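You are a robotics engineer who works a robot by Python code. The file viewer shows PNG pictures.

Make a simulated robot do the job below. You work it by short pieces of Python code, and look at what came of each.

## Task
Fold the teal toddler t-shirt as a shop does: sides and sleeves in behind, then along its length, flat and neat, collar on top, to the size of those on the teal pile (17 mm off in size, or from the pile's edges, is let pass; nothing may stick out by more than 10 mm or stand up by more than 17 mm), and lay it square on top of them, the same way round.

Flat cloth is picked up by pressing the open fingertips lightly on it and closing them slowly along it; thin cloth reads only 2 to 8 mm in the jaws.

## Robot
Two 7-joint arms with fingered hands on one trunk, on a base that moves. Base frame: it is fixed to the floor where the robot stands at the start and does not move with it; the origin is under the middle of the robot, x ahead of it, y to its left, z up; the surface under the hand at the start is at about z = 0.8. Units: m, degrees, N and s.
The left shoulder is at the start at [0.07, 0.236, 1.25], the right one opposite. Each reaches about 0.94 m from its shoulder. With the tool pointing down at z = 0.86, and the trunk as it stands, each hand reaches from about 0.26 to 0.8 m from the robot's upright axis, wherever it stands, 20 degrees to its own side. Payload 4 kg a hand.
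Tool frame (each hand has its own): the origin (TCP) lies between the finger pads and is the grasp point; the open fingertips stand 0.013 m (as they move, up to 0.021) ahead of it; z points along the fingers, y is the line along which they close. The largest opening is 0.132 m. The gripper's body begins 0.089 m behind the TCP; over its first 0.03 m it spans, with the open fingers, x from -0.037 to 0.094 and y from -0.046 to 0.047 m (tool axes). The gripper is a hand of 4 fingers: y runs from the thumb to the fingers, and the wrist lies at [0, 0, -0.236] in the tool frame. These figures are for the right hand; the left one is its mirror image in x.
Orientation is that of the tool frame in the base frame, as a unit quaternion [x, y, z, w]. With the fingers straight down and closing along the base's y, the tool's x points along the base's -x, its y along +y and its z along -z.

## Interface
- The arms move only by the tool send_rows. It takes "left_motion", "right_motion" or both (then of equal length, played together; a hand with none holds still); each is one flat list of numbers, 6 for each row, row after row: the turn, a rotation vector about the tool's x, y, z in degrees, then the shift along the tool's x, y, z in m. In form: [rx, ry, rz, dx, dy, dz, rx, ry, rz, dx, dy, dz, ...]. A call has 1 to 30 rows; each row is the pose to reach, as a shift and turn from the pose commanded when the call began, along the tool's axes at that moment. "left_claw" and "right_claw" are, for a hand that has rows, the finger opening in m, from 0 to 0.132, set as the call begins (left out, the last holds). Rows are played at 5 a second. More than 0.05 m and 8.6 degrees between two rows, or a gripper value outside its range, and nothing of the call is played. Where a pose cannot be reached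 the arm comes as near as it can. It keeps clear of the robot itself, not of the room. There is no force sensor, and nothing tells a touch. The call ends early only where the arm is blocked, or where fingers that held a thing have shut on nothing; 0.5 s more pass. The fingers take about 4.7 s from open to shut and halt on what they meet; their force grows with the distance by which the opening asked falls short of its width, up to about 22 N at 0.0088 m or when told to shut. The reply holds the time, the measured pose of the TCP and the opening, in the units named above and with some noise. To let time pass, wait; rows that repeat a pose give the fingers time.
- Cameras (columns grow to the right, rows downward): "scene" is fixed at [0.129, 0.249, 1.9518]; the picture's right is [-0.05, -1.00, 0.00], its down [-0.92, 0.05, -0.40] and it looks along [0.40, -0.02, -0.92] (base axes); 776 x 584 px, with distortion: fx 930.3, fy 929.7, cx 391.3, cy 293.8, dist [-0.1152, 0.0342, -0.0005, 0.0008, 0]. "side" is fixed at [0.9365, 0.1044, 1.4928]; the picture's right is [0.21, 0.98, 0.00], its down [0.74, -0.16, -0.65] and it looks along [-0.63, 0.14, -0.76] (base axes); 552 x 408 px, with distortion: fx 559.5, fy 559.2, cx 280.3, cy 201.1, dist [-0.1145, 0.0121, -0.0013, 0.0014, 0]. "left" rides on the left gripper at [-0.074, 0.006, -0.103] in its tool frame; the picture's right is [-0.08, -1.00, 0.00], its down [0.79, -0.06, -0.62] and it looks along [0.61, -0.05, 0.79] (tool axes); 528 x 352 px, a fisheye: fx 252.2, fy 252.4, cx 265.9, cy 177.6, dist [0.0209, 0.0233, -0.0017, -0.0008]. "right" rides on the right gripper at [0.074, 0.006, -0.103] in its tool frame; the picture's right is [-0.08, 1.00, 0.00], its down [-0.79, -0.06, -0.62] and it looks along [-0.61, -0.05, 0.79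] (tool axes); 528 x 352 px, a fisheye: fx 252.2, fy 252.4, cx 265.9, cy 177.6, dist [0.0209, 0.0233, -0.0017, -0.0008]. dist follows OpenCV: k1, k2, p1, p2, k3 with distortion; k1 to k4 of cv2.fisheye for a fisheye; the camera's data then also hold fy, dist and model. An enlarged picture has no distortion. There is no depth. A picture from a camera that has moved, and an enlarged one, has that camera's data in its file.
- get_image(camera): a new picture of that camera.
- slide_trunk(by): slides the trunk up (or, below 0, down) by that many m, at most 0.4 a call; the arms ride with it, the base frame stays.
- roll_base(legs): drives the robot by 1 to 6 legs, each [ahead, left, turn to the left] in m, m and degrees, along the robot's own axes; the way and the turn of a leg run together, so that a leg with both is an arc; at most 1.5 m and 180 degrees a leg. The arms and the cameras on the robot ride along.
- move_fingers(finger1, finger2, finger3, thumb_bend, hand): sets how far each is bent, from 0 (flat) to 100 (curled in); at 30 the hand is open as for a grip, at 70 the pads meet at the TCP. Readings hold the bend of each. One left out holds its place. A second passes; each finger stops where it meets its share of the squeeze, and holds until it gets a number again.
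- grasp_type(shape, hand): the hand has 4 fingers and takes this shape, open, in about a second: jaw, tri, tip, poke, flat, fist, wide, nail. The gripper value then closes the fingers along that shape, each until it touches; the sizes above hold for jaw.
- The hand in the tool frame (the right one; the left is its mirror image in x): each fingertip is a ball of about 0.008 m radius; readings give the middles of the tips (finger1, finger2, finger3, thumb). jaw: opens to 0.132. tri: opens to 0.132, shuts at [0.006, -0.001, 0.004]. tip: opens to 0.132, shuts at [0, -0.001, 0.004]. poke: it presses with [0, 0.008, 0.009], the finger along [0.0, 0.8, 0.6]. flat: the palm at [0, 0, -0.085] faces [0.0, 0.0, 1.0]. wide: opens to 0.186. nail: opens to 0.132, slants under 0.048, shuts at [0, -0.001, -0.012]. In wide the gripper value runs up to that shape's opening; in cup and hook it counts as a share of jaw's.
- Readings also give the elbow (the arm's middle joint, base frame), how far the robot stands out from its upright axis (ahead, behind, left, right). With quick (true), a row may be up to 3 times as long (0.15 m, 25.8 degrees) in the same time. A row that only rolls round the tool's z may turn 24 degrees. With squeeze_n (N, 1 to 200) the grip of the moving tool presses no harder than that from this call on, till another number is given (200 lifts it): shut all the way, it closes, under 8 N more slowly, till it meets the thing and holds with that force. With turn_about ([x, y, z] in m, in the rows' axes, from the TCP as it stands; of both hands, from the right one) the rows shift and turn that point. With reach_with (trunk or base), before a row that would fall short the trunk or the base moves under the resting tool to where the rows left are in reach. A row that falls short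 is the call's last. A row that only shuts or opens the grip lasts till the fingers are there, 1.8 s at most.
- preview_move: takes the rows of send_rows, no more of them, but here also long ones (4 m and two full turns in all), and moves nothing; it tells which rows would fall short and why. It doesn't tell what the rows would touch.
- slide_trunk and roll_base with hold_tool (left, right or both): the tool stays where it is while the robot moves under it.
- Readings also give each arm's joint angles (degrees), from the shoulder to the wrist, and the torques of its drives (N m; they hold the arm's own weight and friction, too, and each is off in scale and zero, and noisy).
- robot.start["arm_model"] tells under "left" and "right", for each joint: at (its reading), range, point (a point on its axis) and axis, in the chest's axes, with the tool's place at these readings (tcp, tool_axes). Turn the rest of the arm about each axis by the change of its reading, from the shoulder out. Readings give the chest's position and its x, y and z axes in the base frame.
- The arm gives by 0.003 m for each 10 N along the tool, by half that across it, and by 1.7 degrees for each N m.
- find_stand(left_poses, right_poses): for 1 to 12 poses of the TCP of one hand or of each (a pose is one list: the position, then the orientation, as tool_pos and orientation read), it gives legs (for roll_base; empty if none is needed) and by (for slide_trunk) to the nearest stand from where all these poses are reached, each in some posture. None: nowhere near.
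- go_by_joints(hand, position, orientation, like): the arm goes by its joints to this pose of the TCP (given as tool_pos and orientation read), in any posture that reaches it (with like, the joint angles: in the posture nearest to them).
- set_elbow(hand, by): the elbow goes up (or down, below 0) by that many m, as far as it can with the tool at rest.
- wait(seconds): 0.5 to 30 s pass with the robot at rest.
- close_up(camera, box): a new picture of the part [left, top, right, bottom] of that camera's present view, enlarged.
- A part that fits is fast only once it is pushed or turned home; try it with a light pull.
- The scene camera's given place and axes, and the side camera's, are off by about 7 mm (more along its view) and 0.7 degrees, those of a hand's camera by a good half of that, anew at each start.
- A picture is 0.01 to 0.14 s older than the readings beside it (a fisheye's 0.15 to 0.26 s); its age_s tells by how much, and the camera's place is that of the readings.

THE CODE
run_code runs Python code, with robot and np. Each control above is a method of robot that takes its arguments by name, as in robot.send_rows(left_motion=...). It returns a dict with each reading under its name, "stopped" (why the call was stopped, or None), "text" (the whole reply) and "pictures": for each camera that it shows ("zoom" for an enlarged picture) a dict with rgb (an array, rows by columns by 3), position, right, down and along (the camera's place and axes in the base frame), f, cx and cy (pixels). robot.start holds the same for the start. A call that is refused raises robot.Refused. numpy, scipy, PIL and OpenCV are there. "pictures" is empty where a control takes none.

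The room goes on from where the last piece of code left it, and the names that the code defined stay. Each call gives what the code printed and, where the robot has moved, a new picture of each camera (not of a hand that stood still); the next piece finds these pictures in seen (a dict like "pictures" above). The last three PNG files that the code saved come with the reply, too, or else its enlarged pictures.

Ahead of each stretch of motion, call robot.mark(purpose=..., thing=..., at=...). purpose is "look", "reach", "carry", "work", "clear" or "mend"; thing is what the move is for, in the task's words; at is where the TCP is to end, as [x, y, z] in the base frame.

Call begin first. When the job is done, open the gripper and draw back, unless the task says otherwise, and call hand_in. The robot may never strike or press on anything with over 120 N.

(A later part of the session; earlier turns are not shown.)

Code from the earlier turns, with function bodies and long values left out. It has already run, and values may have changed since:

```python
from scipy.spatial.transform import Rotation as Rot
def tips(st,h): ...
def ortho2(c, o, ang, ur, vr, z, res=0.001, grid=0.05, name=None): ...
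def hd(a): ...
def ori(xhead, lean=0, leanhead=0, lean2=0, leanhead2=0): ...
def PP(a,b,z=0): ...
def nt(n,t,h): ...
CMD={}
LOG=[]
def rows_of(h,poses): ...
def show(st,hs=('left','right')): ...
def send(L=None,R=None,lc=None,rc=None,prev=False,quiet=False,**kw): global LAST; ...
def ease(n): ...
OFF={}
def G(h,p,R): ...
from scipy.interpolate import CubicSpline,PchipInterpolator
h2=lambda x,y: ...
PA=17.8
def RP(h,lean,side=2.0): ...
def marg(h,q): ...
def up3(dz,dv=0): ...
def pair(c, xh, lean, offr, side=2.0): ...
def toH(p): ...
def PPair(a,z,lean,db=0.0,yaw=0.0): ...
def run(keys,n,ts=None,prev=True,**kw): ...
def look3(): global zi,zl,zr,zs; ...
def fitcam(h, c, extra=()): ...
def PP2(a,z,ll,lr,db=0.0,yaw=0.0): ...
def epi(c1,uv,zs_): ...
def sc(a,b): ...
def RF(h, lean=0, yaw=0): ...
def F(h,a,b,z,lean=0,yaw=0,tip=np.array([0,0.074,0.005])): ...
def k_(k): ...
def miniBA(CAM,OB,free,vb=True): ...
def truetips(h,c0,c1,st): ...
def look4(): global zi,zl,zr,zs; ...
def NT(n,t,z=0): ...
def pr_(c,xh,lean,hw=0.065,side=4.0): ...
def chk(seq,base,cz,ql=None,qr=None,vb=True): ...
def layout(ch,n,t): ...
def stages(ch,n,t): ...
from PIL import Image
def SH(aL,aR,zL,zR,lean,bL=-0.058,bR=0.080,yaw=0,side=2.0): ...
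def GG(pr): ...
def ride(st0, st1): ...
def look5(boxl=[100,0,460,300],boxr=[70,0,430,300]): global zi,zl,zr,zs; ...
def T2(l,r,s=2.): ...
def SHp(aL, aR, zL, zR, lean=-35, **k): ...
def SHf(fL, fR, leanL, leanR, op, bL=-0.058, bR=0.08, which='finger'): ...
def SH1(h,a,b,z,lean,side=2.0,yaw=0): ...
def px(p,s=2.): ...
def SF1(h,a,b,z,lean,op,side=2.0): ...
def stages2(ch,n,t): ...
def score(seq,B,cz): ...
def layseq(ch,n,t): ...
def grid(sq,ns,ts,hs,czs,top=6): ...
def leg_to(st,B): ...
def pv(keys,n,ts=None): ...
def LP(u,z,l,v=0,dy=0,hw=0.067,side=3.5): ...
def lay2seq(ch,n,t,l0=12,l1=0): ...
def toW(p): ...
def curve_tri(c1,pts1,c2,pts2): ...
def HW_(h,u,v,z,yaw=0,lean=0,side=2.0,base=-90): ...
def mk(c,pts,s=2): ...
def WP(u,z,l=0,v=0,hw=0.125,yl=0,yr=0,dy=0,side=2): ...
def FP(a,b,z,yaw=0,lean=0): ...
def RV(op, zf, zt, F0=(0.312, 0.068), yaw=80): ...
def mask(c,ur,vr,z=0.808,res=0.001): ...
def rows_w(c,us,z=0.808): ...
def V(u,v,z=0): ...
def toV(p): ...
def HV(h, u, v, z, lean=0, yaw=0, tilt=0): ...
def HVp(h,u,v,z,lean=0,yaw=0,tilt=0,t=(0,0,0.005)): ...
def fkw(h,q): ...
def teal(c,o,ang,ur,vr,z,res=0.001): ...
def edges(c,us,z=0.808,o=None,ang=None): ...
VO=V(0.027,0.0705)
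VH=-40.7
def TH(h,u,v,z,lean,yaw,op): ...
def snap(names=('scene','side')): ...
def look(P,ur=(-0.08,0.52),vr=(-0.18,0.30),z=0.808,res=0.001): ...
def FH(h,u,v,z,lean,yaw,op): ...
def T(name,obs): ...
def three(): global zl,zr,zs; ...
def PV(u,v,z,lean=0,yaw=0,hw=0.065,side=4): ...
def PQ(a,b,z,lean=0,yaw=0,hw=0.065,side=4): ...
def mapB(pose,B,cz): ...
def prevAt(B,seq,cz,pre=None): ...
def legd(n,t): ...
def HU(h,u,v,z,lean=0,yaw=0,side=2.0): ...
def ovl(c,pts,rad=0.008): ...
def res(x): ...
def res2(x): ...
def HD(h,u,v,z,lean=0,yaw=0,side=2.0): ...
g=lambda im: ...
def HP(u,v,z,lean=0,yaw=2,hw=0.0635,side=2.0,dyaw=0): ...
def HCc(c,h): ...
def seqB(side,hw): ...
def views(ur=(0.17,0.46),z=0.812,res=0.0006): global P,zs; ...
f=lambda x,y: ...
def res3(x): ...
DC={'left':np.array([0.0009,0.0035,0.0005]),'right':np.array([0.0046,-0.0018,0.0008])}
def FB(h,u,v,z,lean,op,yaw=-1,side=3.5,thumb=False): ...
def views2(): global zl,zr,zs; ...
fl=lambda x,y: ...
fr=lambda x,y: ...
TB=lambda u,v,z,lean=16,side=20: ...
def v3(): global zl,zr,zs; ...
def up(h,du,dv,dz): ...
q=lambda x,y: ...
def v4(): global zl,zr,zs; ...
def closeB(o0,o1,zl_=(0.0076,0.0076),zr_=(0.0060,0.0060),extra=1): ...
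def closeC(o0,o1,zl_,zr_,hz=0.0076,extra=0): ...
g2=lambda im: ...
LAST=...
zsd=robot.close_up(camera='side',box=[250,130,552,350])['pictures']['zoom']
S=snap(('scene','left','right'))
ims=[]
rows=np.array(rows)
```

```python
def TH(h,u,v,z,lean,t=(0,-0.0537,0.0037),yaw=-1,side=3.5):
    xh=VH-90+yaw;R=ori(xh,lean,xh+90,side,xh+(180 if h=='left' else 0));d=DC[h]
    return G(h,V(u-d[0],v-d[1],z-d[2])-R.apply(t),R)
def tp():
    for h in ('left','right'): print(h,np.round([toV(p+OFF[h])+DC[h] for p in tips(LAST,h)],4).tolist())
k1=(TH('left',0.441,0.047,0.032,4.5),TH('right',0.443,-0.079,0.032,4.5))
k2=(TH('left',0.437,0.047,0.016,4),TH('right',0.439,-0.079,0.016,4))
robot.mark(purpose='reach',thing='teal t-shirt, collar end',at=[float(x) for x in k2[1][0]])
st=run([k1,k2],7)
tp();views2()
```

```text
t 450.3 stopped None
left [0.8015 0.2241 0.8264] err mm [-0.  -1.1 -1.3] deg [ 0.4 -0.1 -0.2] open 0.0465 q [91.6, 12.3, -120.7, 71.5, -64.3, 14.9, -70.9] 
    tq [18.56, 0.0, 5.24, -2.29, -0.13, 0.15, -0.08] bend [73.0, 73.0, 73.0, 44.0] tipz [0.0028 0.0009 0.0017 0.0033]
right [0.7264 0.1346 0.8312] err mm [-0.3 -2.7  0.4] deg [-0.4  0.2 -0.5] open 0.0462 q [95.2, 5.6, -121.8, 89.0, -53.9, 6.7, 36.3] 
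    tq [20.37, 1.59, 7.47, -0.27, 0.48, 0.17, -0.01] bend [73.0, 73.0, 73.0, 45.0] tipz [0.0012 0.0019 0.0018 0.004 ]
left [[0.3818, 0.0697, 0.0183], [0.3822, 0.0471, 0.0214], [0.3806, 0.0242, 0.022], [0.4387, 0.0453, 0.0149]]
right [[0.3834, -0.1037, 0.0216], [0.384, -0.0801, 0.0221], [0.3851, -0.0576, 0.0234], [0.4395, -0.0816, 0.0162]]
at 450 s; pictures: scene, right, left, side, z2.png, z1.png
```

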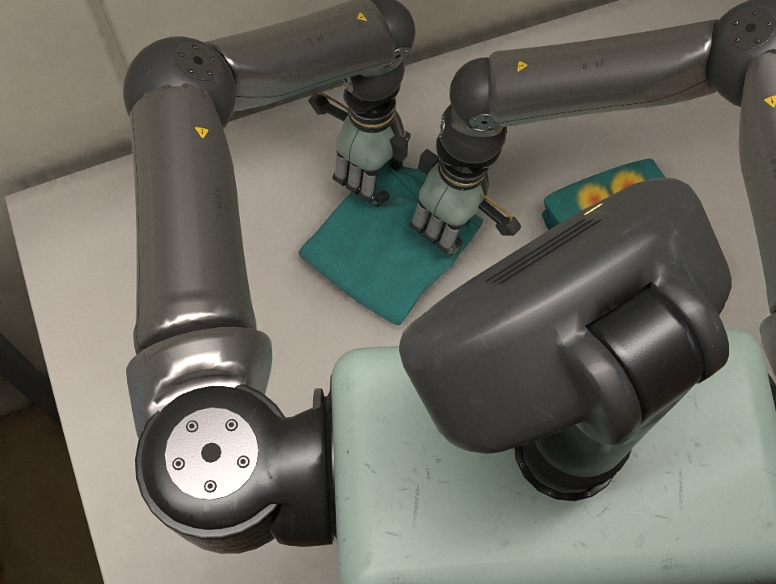

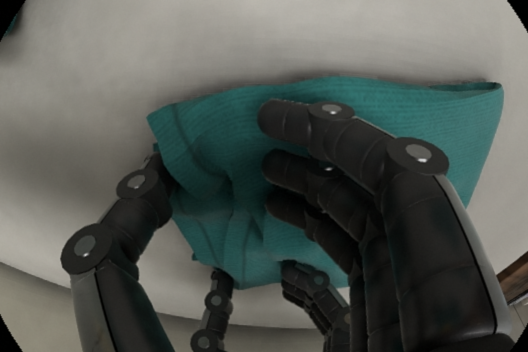

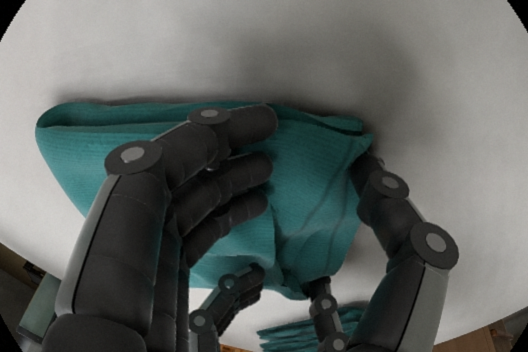

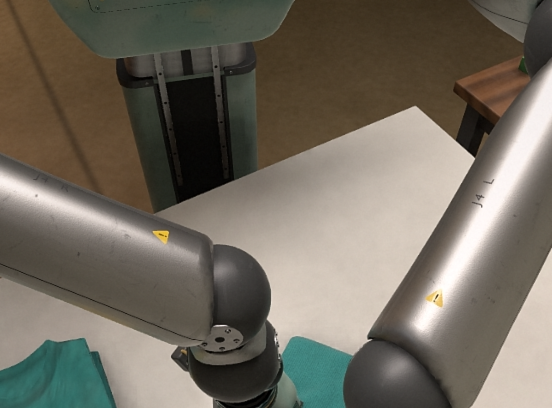

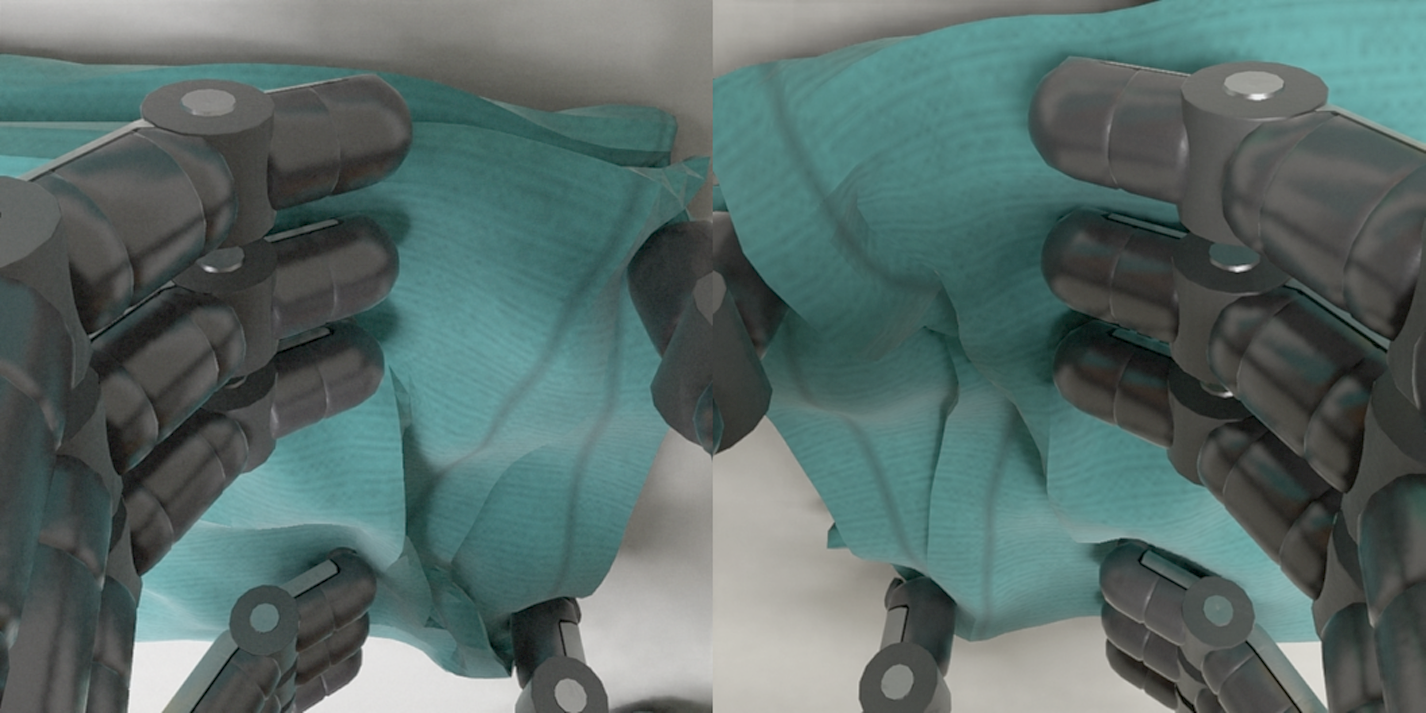

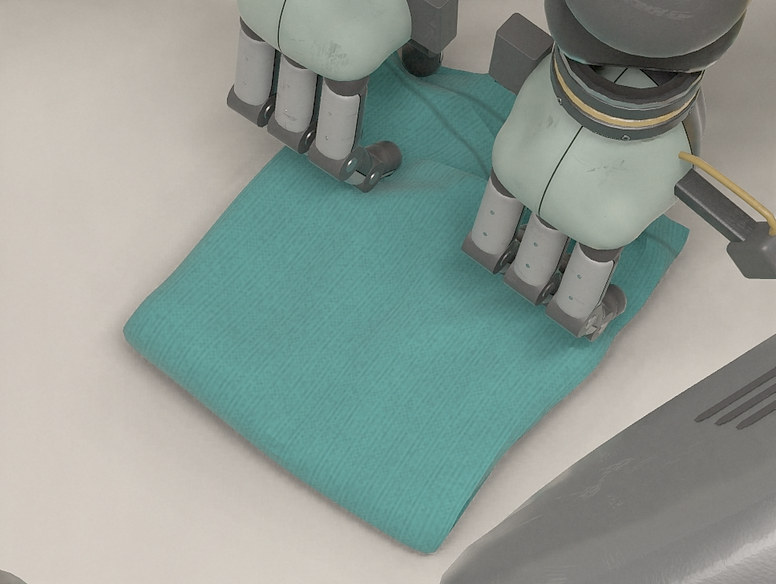

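```python
k3=(TH('left',0.436,0.047,0.0065,3.5),TH('right',0.438,-0.079,0.0055,3.5))
robot.mark(purpose='reach',thing='teal t-shirt, collar end',at=[float(x) for x in k3[1][0]])
st=run([k3],4)
tp();views2()
```

```text
t 451.6 stopped None
left [0.8021 0.2243 0.8201] err mm [ 1.4 -1.5  2.4] deg [ 0.1 -0.4 -0.1] open 0.0462 q [90.9, 12.6, -120.7, 71.3, -63.1, 14.1, -71.1] 
    tq [14.76, 0.09, 4.19, -1.3, 0.13, -0.18, -0.06] bend [73.0, 73.0, 73.0, 45.0] tipz [0.0028 0.0009 0.0006 0.0033]
right [0.7257 0.1354 0.8228] err mm [-0.2 -2.6  2.9] deg [-0.1 -0.2 -0.5] open 0.0462 q [94.2, 5.2, -122.3, 88.5, -53.4, 5.3, 36.2] 
    tq [18.38, 1.06, 6.01, 0.13, 0.31, 0.06, 0.07] bend [73.0, 73.0, 73.0, 45.0] tipz [0.0012 0.0015 0.0014 0.0035]
left [[0.3821, 0.0703, 0.012], [0.3825, 0.0477, 0.0151], [0.3815, 0.0252, 0.0166], [0.4391, 0.046, 0.0094]]
right [[0.3823, -0.1036, 0.0129], [0.3846, -0.08, 0.014], [0.3853, -0.0572, 0.0155], [0.4398, -0.0818, 0.0088]]
at 452 s; pictures: scene, right, left, side, z2.png, z1.png
```

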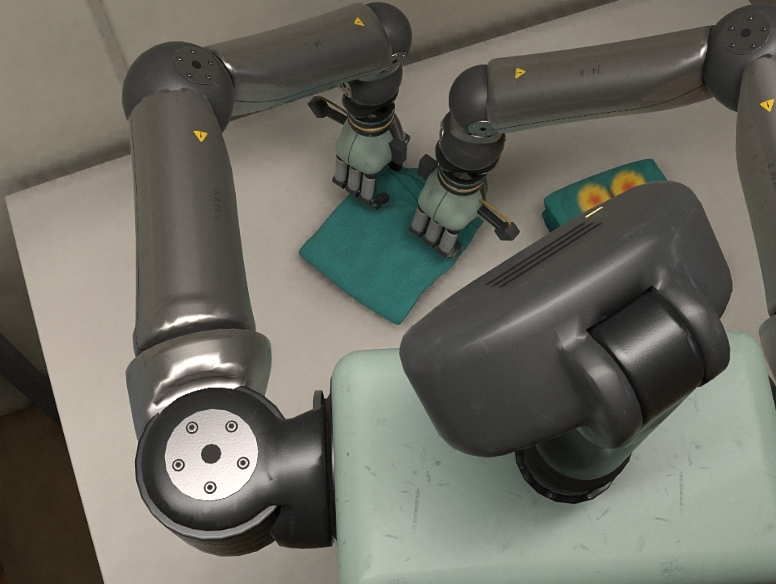

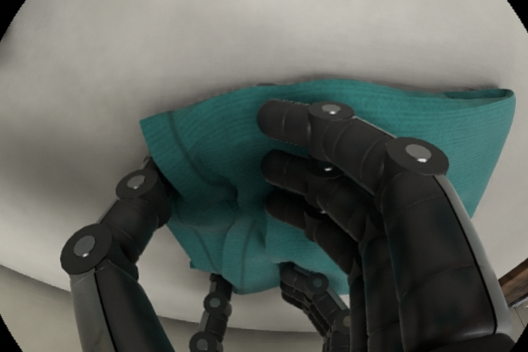

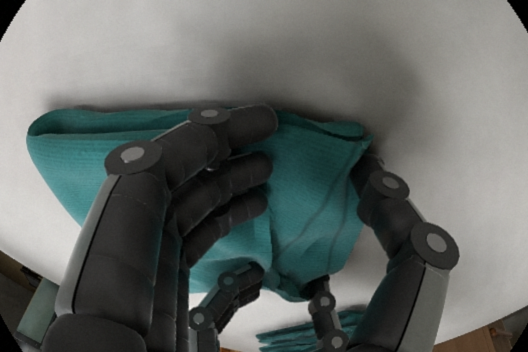

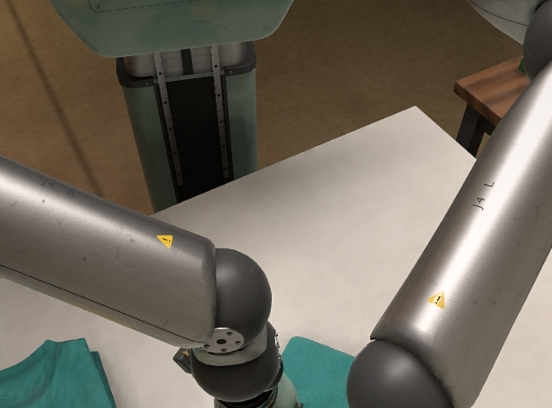

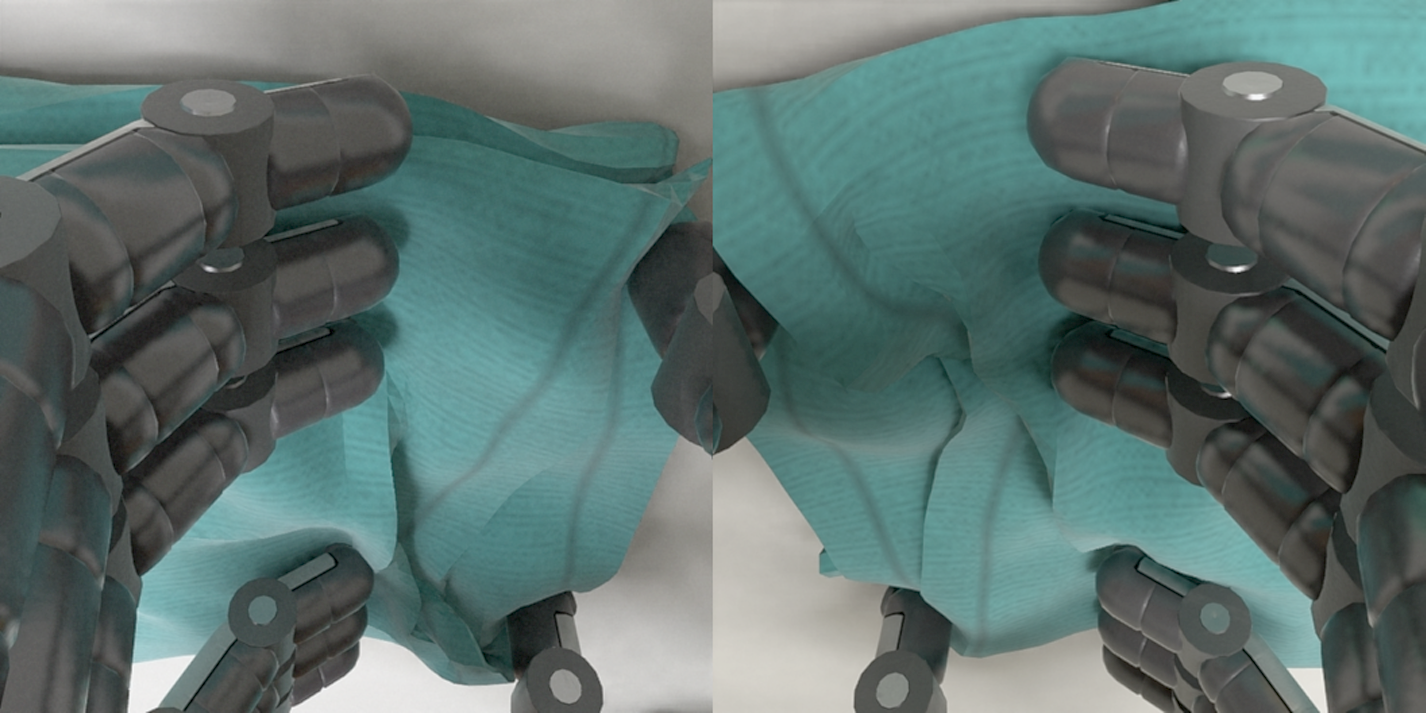

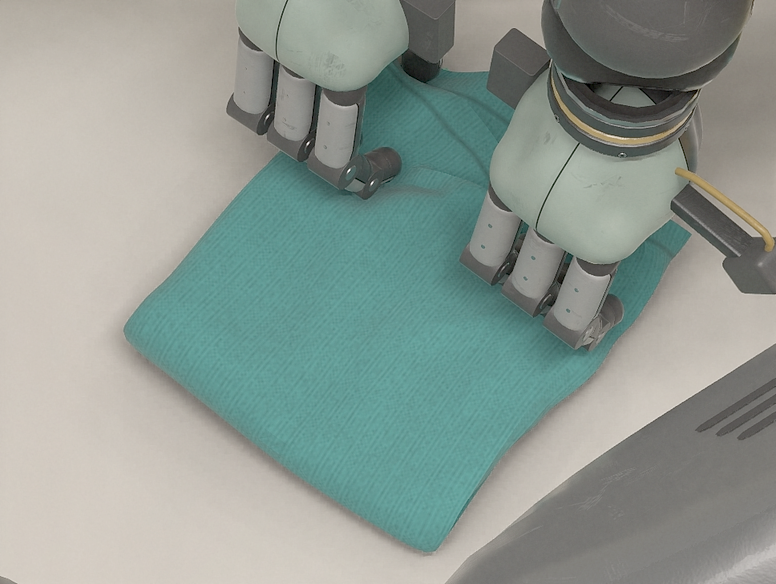

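```python
def mf(hand,**k):
    global LAST
    st=robot.move_fingers(hand=hand,**k);LAST=st;LOG.append(st);return st
robot.mark(purpose='work',thing='teal t-shirt, pinch of the collar end',at=[float(x) for x in CMD['right'][0]])
mf('left',thumb_bend=55);st=mf('right',thumb_bend=55)
show(st);tp();views2()
```

```text
t 453.7 stopped None
left [0.8021 0.2237 0.8195] err mm [ 1.4 -2.1  1.8] deg [ 0.3 -0.2 -0.2] open 0.0319 q [90.8, 12.5, -120.8, 71.1, -63.2, 14.2, -71.1] 
    tq [15.26, 0.13, 3.79, -1.5, -0.56, 0.06, -0.08] bend [73.0, 73.0, 73.0, 53.0] tipz [0.0028 0.0021 0.0025 0.0041]
right [0.7267 0.1345 0.8224] err mm [ 0.8 -3.5  2.5] deg [-0.1 -0.2 -0.5] open 0.0316 q [94.2, 5.3, -122.3, 88.5, -53.3, 5.3, 36.1] 
    tq [17.68, 1.4, 6.62, 0.61, 0.57, 0.41, -0.01] bend [73.0, 73.0, 73.0, 53.0] tipz [0.0012 0.0015 0.0018 0.0042]
left [[0.3825, 0.0698, 0.0114], [0.3817, 0.048, 0.0133], [0.3818, 0.0243, 0.0142], [0.4227, 0.0474, 0.0087]]
right [[0.3837, -0.1036, 0.0125], [0.386, -0.0801, 0.0136], [0.3855, -0.0576, 0.0148], [0.4253, -0.0814, 0.0086]]
at 454 s; pictures: scene, right, left, side, z2.png, z1.png
```

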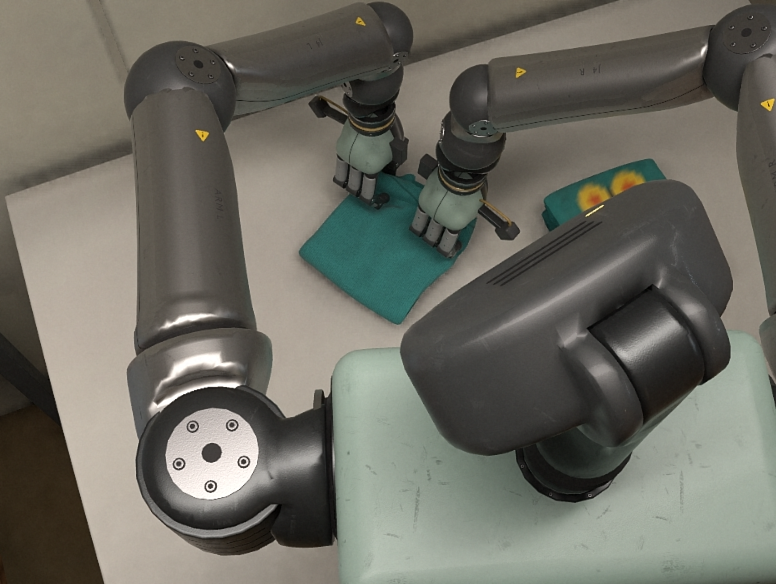

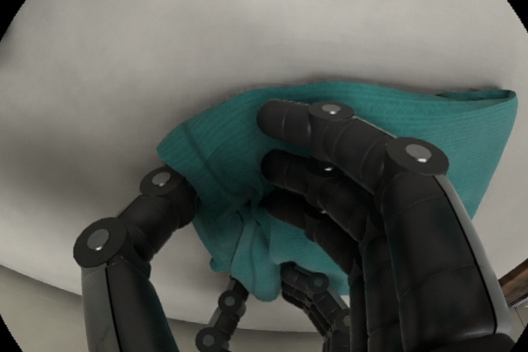

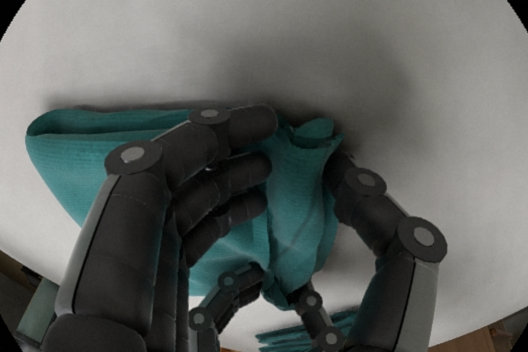

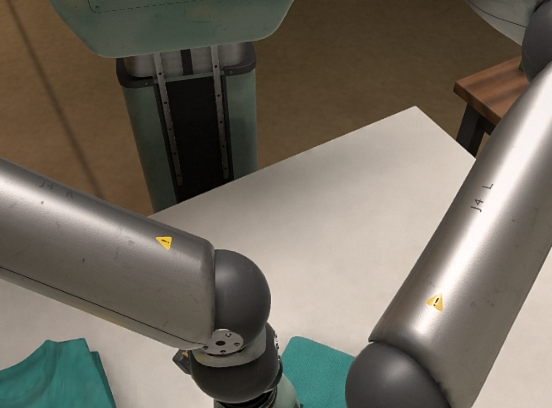

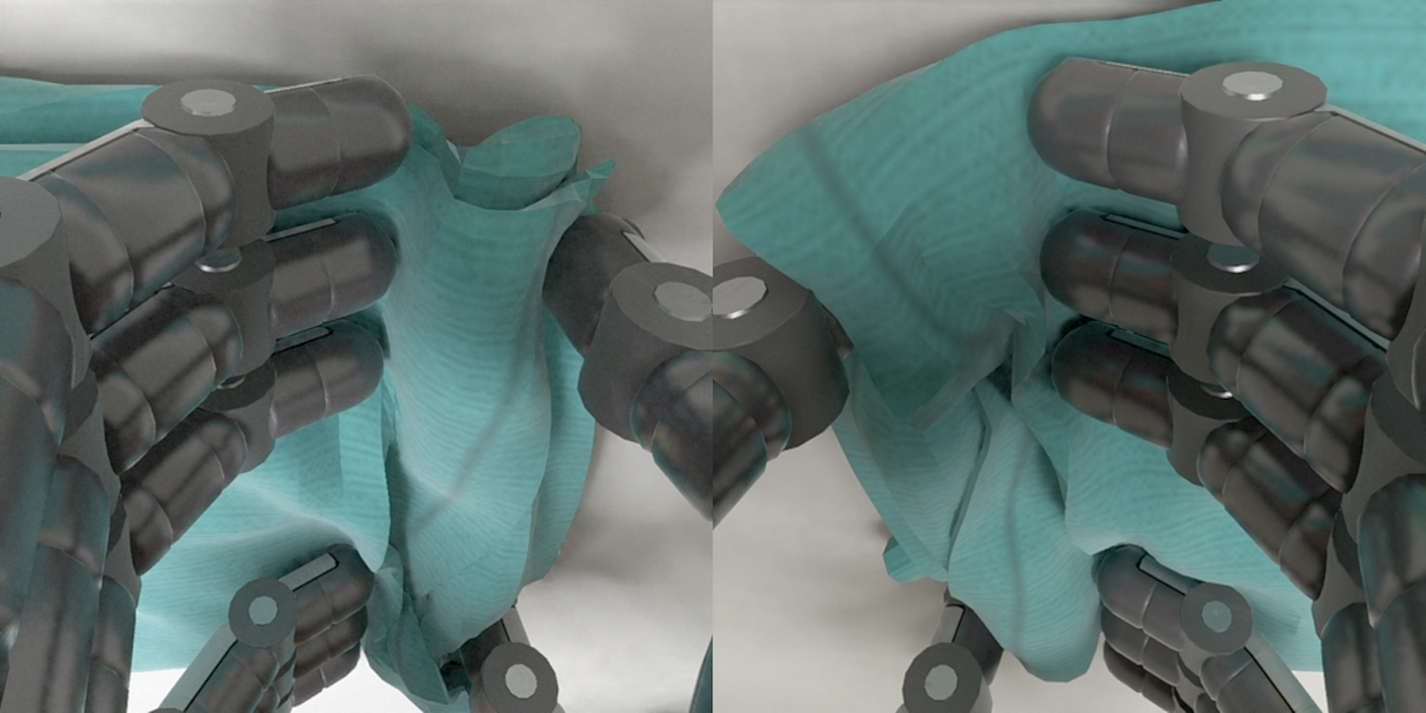

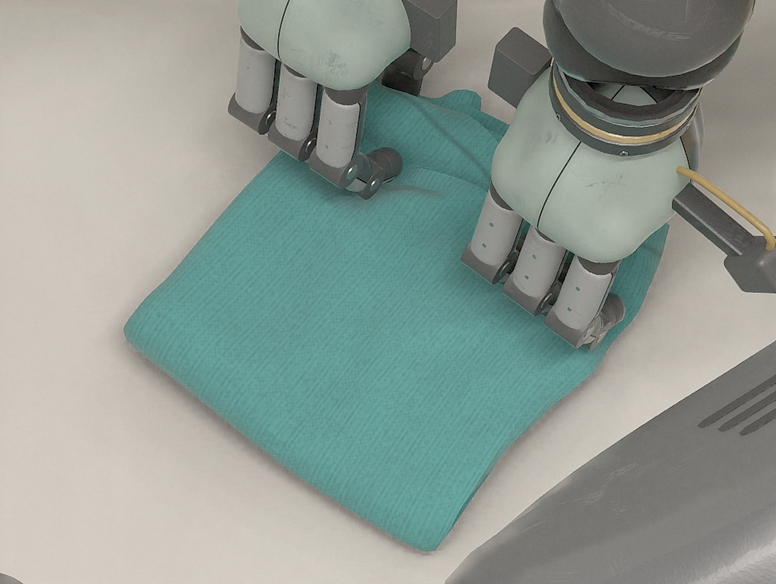

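```python
mf('left',thumb_bend=68);st=mf('right',thumb_bend=68)
show(st);tp();views2()
```

```text
t 456.0 stopped None
left [0.8027 0.2229 0.8206] err mm [ 2.  -2.9  2.9] deg [ 0.2 -0.2 -0.2] open 0.0192 q [90.9, 12.3, -120.7, 71.0, -63.3, 14.4, -71.2] 
    tq [14.28, 0.37, 3.0, -1.46, -1.07, -0.03, -0.07] bend [73.0, 71.0, 72.0, 65.0] tipz [0.0028 0.0033 0.0016 0.0046]
right [0.7272 0.1346 0.8229] err mm [ 1.3 -3.4  3. ] deg [-0.  -0.3 -0.5] open 0.0183 q [94.2, 5.3, -122.3, 88.4, -53.3, 5.3, 36.1] 
    tq [16.66, 1.23, 6.35, 0.86, 0.59, 0.62, -0.02] bend [73.0, 72.0, 72.0, 65.0] tipz [0.0012 0.0028 0.002  0.0052]
left [[0.3835, 0.0696, 0.0124], [0.3786, 0.0479, 0.0134], [0.3824, 0.0238, 0.0162], [0.4075, 0.0465, 0.0104]]
right [[0.384, -0.1032, 0.013], [0.3814, -0.0795, 0.0131], [0.3843, -0.0565, 0.0152], [0.4083, -0.0791, 0.0092]]
at 456 s; pictures: scene, right, left, side, z2.png, z1.png
```

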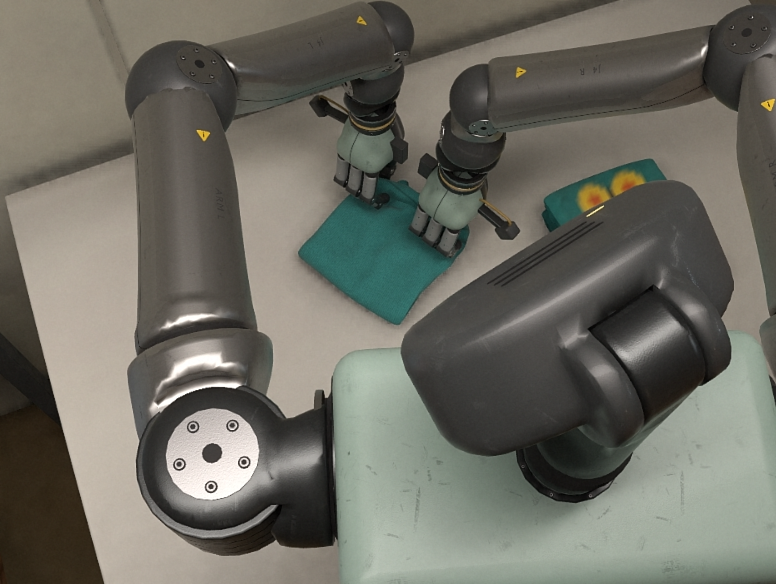

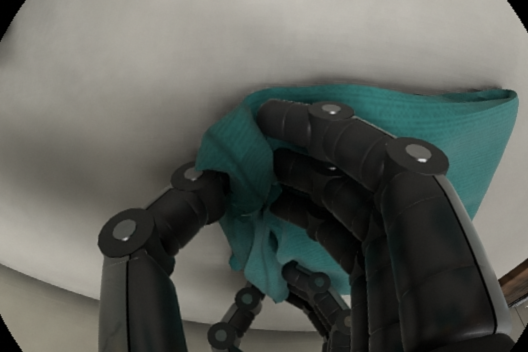

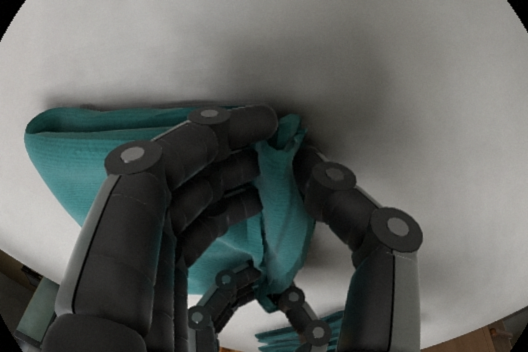

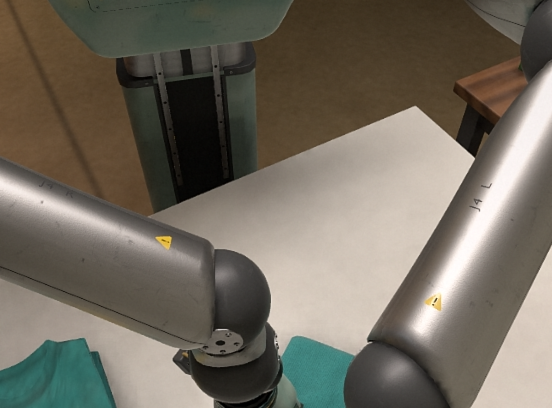

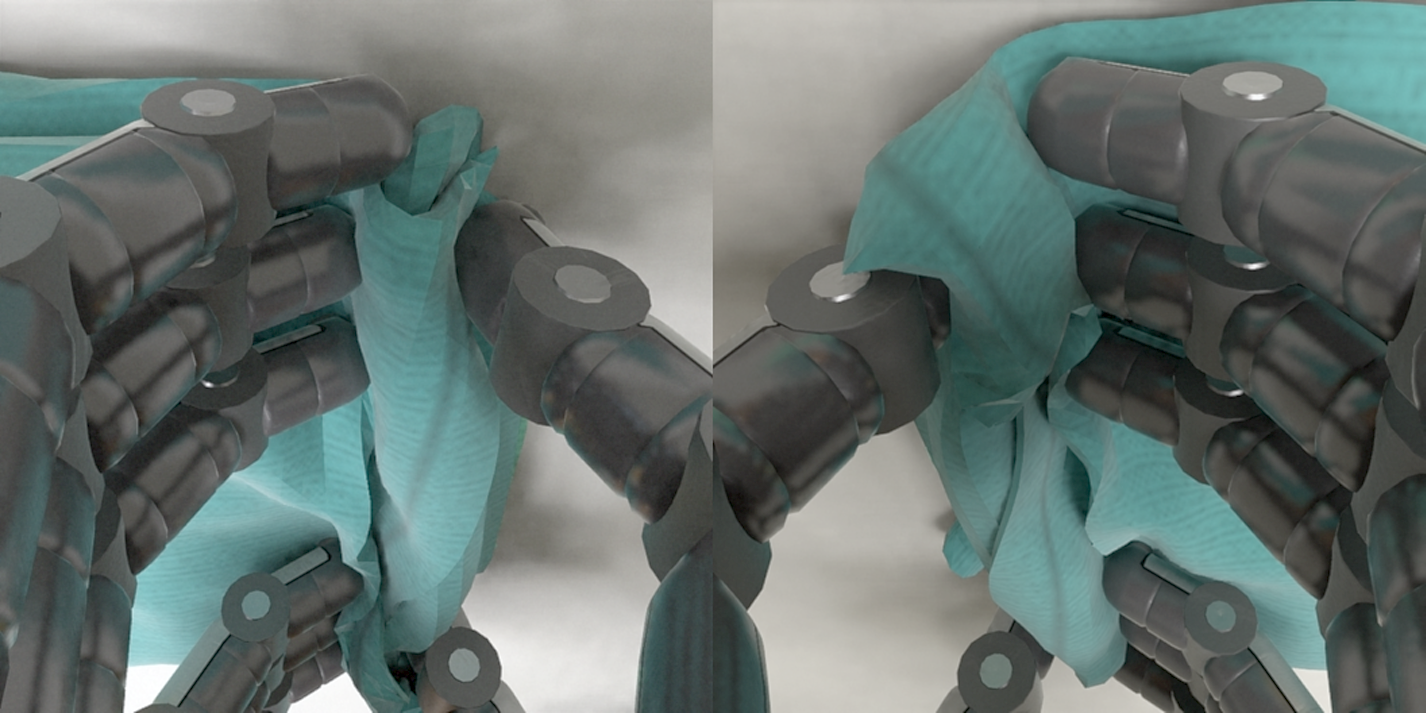

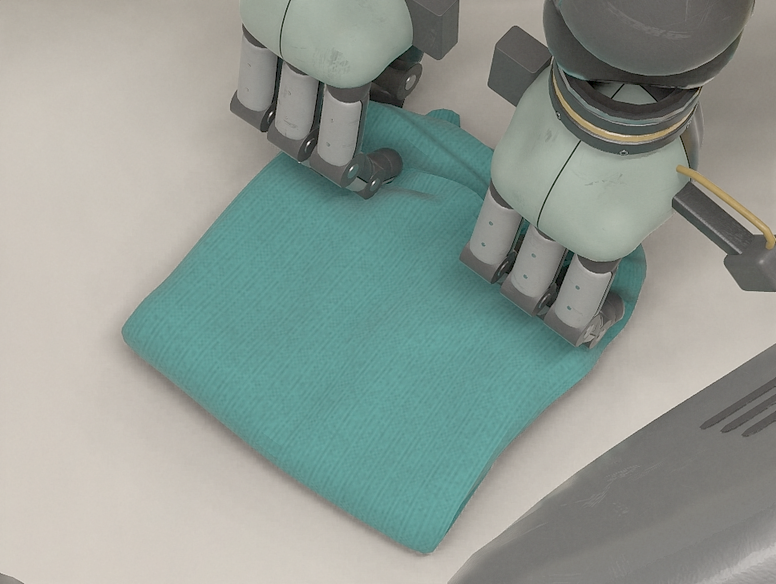

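```python
mf('left',thumb_bend=73,finger2=76);st=mf('right',thumb_bend=73,finger2=76)
show(st);tp()
k=(up('left',-0.008,0,0.04),up('right',-0.008,0,0.04))
robot.mark(purpose='carry',thing='teal t-shirt',at=[float(x) for x in k[1][0]])
st=run([k],6)
tp();views2()
```

```text
t 458.0 stopped None
left [0.8026 0.2229 0.8206] err mm [ 1.9 -2.9  2.9] deg [ 0.3 -0.2 -0.2] open 0.0161 q [90.9, 12.3, -120.8, 70.9, -63.4, 14.5, -71.2] 
    tq [14.16, 0.24, 2.95, -1.55, -1.02, -0.1, -0.05] bend [73.0, 71.0, 72.0, 67.0] tipz [0.0028 0.0035 0.0033 0.0057]
right [0.7269 0.1349 0.8233] err mm [ 1.  -3.1  3.4] deg [-0.  -0.3 -0.5] open 0.0158 q [94.2, 5.3, -122.2, 88.4, -53.3, 5.3, 36.1] 
    tq [16.97, 0.97, 6.07, 1.15, 0.45, 0.56, 0.04] bend [73.0, 71.0, 72.0, 67.0] tipz [0.0012 0.0022 0.0035 0.0043]
left [[0.3834, 0.0695, 0.0125], [0.3774, 0.0473, 0.0134], [0.3791, 0.0241, 0.0147], [0.4037, 0.0471, 0.0095]]
right [[0.3836, -0.1032, 0.0134], [0.3804, -0.0802, 0.0141], [0.3836, -0.057, 0.0141], [0.4033, -0.08, 0.0107]]
t 460.6 stopped None
left [0.7945 0.2299 0.857 ] err mm [-0.1 -1.2 -0.7] deg [ 0.5  0.1 -0.2] open 0.0155 q [94.9, 15.3, -118.8, 77.1, -66.5, 14.7, -69.3] 
    tq [18.22, -0.48, 5.64, -2.46, -0.13, 0.15, -0.09] bend [73.0, 71.0, 72.0, 68.0] tipz [0.0028 0.0035 0.0033 0.0052]
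right [0.7201 0.141  0.8604] err mm [ 0.3 -2.2  0.5] deg [-0.1  0.  -0.5] open 0.0149 q [97.7, 6.3, -119.1, 92.3, -56.6, 7.0, 38.6] 
    tq [19.21, 1.32, 7.5, -0.5, 0.4, 0.2, -0.02] bend [73.0, 71.0, 72.0, 68.0] tipz [0.0012 0.0023 0.003  0.0054]
left [[0.3727, 0.0696, 0.0489], [0.3667, 0.0474, 0.0498], [0.3684, 0.0242, 0.0511], [0.392, 0.0468, 0.0464]]
right [[0.3744, -0.103, 0.0506], [0.3697, -0.0795, 0.0512], [0.373, -0.0573, 0.0517], [0.3939, -0.0795, 0.0467]]
at 461 s; pictures: scene, right, left, side, z2.png, z1.png
```

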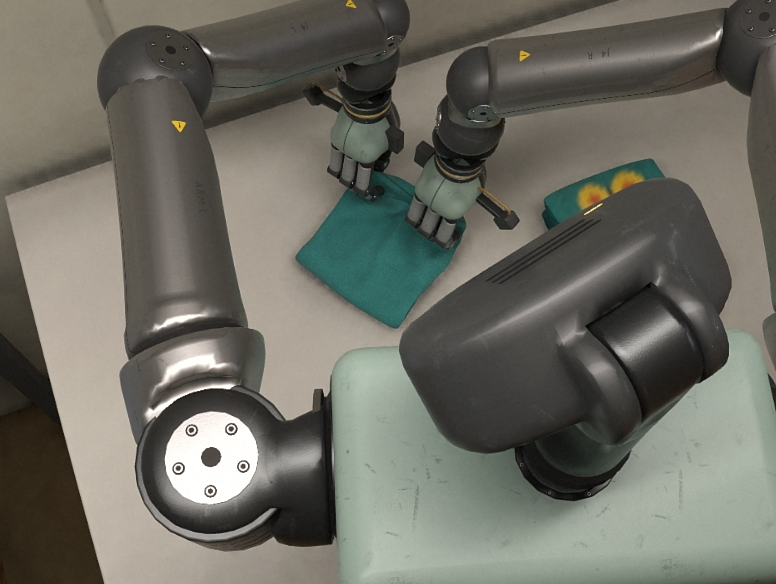

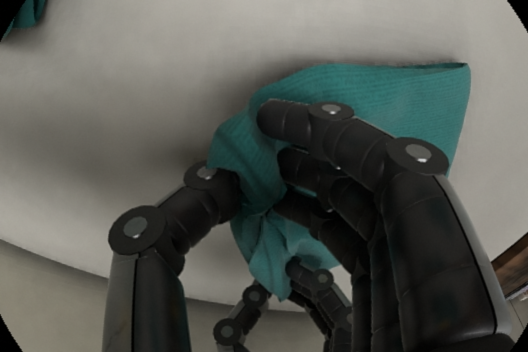

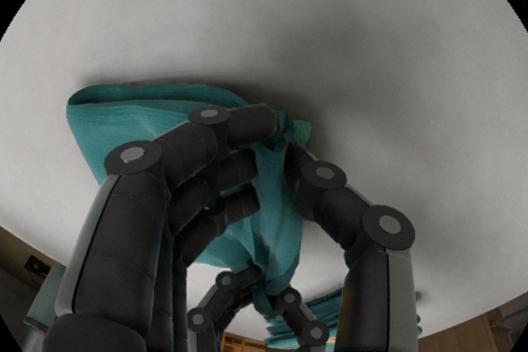

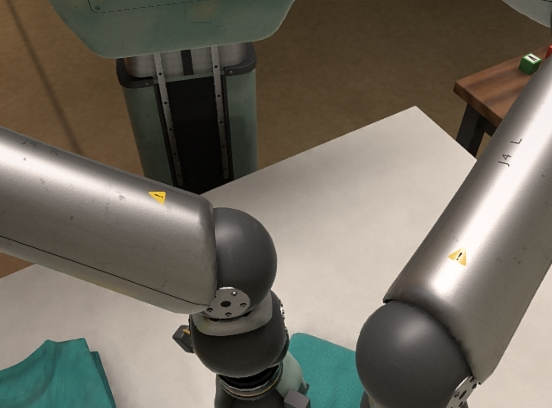

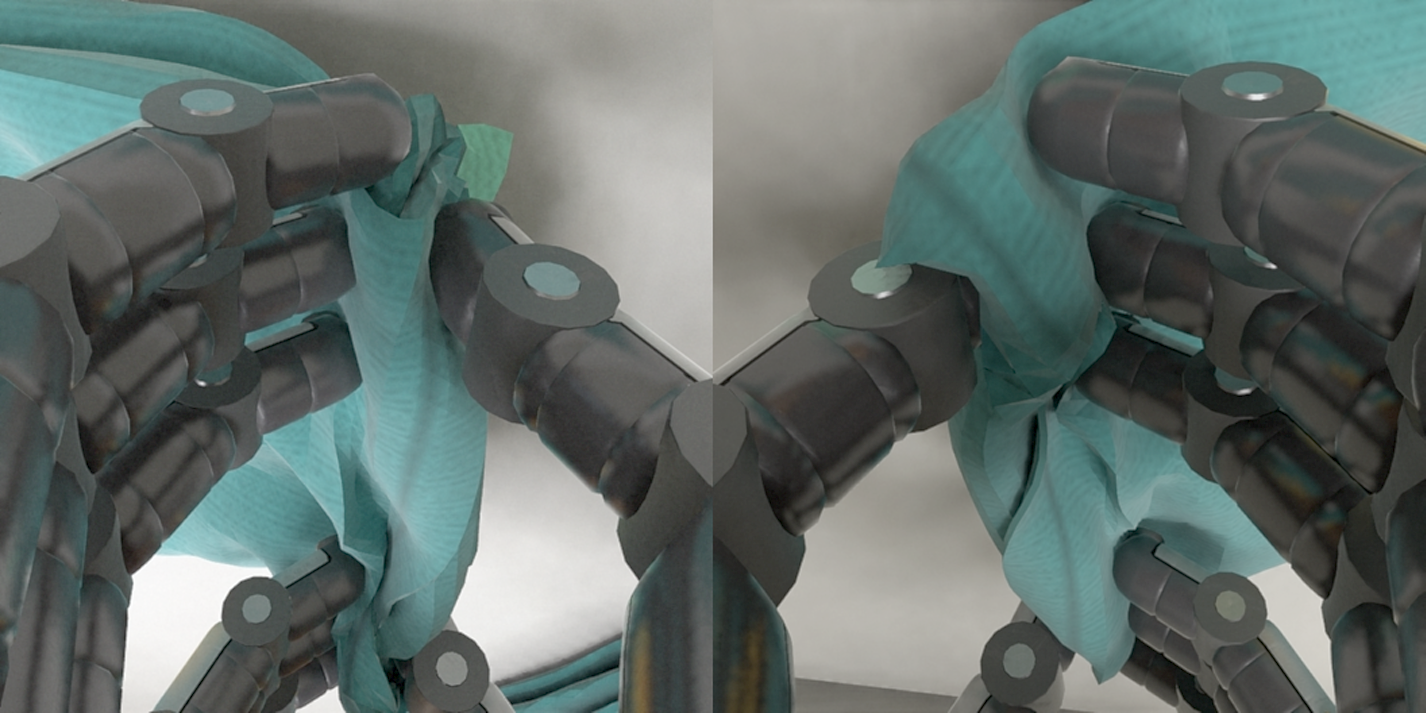

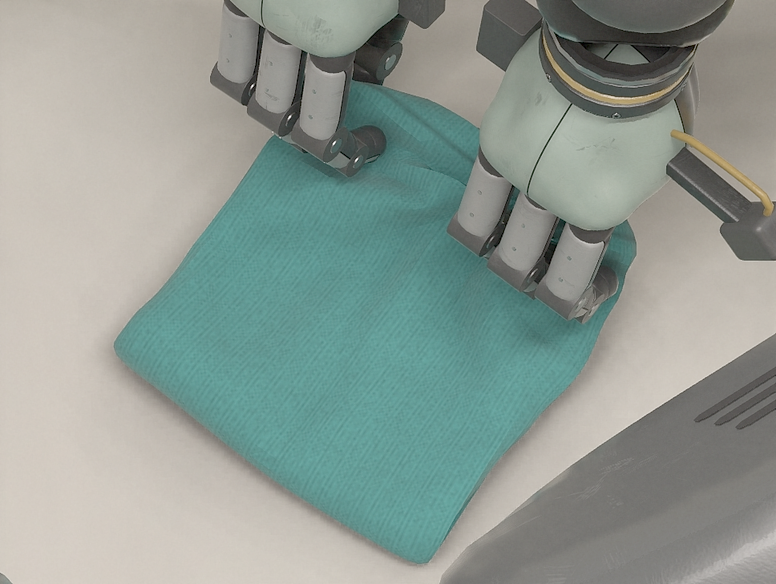

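```python
# rigid pair transform: keep the two hands' relative pose
def pairframe():
    c=(CMD['left'][0]+OFF['left']+CMD['right'][0]+OFF['right'])/2
    return c
pl,pr=[CMD[h][0]+OFF[h]+DC[h][0]*hd(VH)+DC[h][1]*hd(VH+90)+[0,0,DC[h][2]] for h in('left','right')]
print(toV(pl),toV(pr),np.linalg.norm(pl-pr))
pl0,pr0=[CMD[h][0]+OFF[h] for h in('left','right')]
print(toV(pl0),toV(pr0),np.linalg.norm(pl0-pr0),OFF)
for B in (nt(0.10,-0.30,18),nt(0.10,-0.25,18),nt(0.13,-0.25,18)):
    seq=[(0,PQ(a,0,z,ln,hw=0.0635,side=3.5)) for a,z,ln in [(0.11,0.24,0),(0.11,0.15,0),(0.03,0.08,-15),(-0.045,0.015,-28),(-0.14,0.03,-15)]]
    print(B,prevAt(B,seq,1.38))
```

```text
[0.3746 0.0482 0.0535] [ 0.3766 -0.0783  0.0525] 0.12647133480304526
[0.3737 0.0447 0.053 ] [ 0.372  -0.0765  0.0517] 0.12117070170823617 {'right': array([-0.0038, -0.0024, -0.0042]), 'left': array([ 0.0017,  0.0005, -0.0008])}
(np.float64(0.188), np.float64(-0.254), 18) ['every row is in reach']
(np.float64(0.172), np.float64(-0.207), 18) ['every row is in reach']
(np.float64(0.201), np.float64(-0.198), 18) ['every row is in reach']
at 461 s; pictures: scene, side
```

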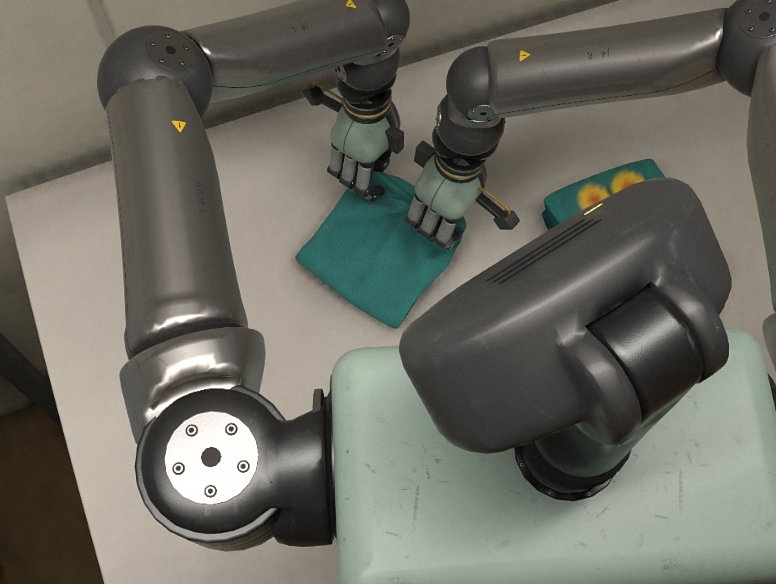

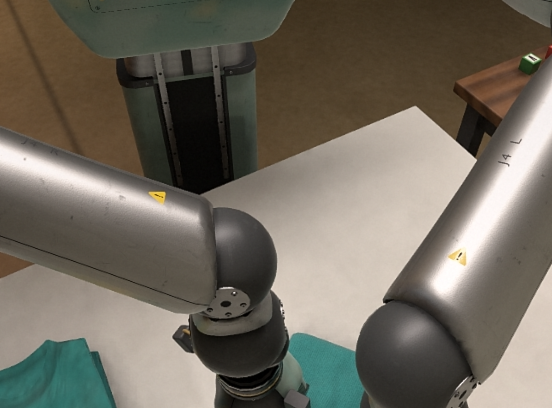

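```python
def DCw(h): return DC[h][0]*hd(VH)+DC[h][1]*hd(VH+90)+[0,0,DC[h][2]]
def ppose(p):
    a,b=pr_(p[:3],p[3],p[4],p[5],p[6])
    return G('left',a[0]-p[7]*DCw('left'),a[1]),G('right',b[0]-p[7]*DCw('right'),b[1])
def pseq(keys,n,ts=None):
    K=np.array(keys,float)
    if ts is None:
        d=np.r_[0,np.cumsum(np.linalg.norm(np.diff(K[:,:3],axis=0),axis=1)+0.1*np.radians(np.linalg.norm(np.diff(K[:,3:5],axis=0),axis=1)))];ts=d/d[-1]
    f=PchipInterpolator(ts,K);P=[ppose(f(t)) for t in ease(n)]
    # blend the small start mismatch out
    s0=ppose(K[0]);out=[]
    for i,(q,t) in enumerate(zip(P,ease(n))):
        w=max(0,1-t*2.0);o=[]
        for j,h in enumerate(('left','right')):
            dp=CMD[h][0]-s0[j][0];dr=(CMD[h][1]*s0[j][1].inv()).as_rotvec()
            o.append((q[j][0]+w*dp,Rot.from_rotvec(w*dr)*q[j][1]))
        out.append(o)
    return [o[0] for o in out],[o[1] for o in out]
def prun(keys,n,ts=None,go=True,**kw):
    L,R=pseq(keys,n,ts)
    o=robot.preview_move(left_motion=rows_of('left',L),right_motion=rows_of('right',R))
    if 'every row is in reach' not in o['text'] or not go: print(o['text']);return None
    return send(L,R,**kw)
Bp=nt(0.10,-0.30,18);b0=LAST['robot x, y, heading']
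cf=mapB((PP(0.105,-0.004,0.245),Rot.identity()),Bp,LAST['chest position'][2]+0.11)[0]
xhf=PA-90+(b0[2]-Bp[2])
c0=(pl+pr)/2
K=[[*c0,VH-91,3.5,0.06325,3.5,1],[*V(0.365,-0.015,0.125),VH-91,2,0.0633,3.5,1],[*V(0.385,-0.012,0.19),VH-84,0,0.0635,3.5,0.85],[*cf,xhf,0,0.0635,3.5,0]]
print(cf,xhf,toV(cf))
s0=ppose(np.array(K[0]));print([np.round(CMD[h][0]-s0[j][0],4) for j,h in enumerate(('left','right'))])
robot.mark(purpose='carry',thing='teal t-shirt',at=[float(x) for x in ppose(np.array(K[-1]))[1][0]])
st=prun(K,24)
if st: views2()
```

```text
[0.8365 0.0915 1.009 ] -90.4 [ 0.4955 -0.0353  0.205 ]
[array([-0.0016,  0.0014,  0.0005]), array([ 0.0016, -0.0014, -0.0005])]
t 465.9 stopped None
left [0.8357 0.1518 1.0085] err mm [ 0.4 -2.7 -1.3] deg [ 0.3 -0.1 -0.2] open 0.0152 q [109.7, 7.7, -115.7, 73.5, -70.1, 26.1, -24.1] 
    tq [18.45, 2.56, 5.47, -3.71, -0.16, -0.19, -0.09] bend [73.0, 71.0, 72.0, 68.0] tipz [0.0028 0.0035 0.0033 0.0059]
right [0.8397 0.0274 1.0142] err mm [-0.2 -3.   1. ] deg [ 0.1  0.  -0.5] open 0.0146 q [117.5, 12.3, -128.5, 80.8, -58.4, 32.4, -20.0] 
    tq [22.12, 2.8, 6.39, -3.46, 0.06, -0.09, 0.05] bend [73.0, 71.0, 72.0, 68.0] tipz [0.0012 0.0023 0.0034 0.0046]
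at 466 s; pictures: scene, right, left, side, z2.png, z1.png
```

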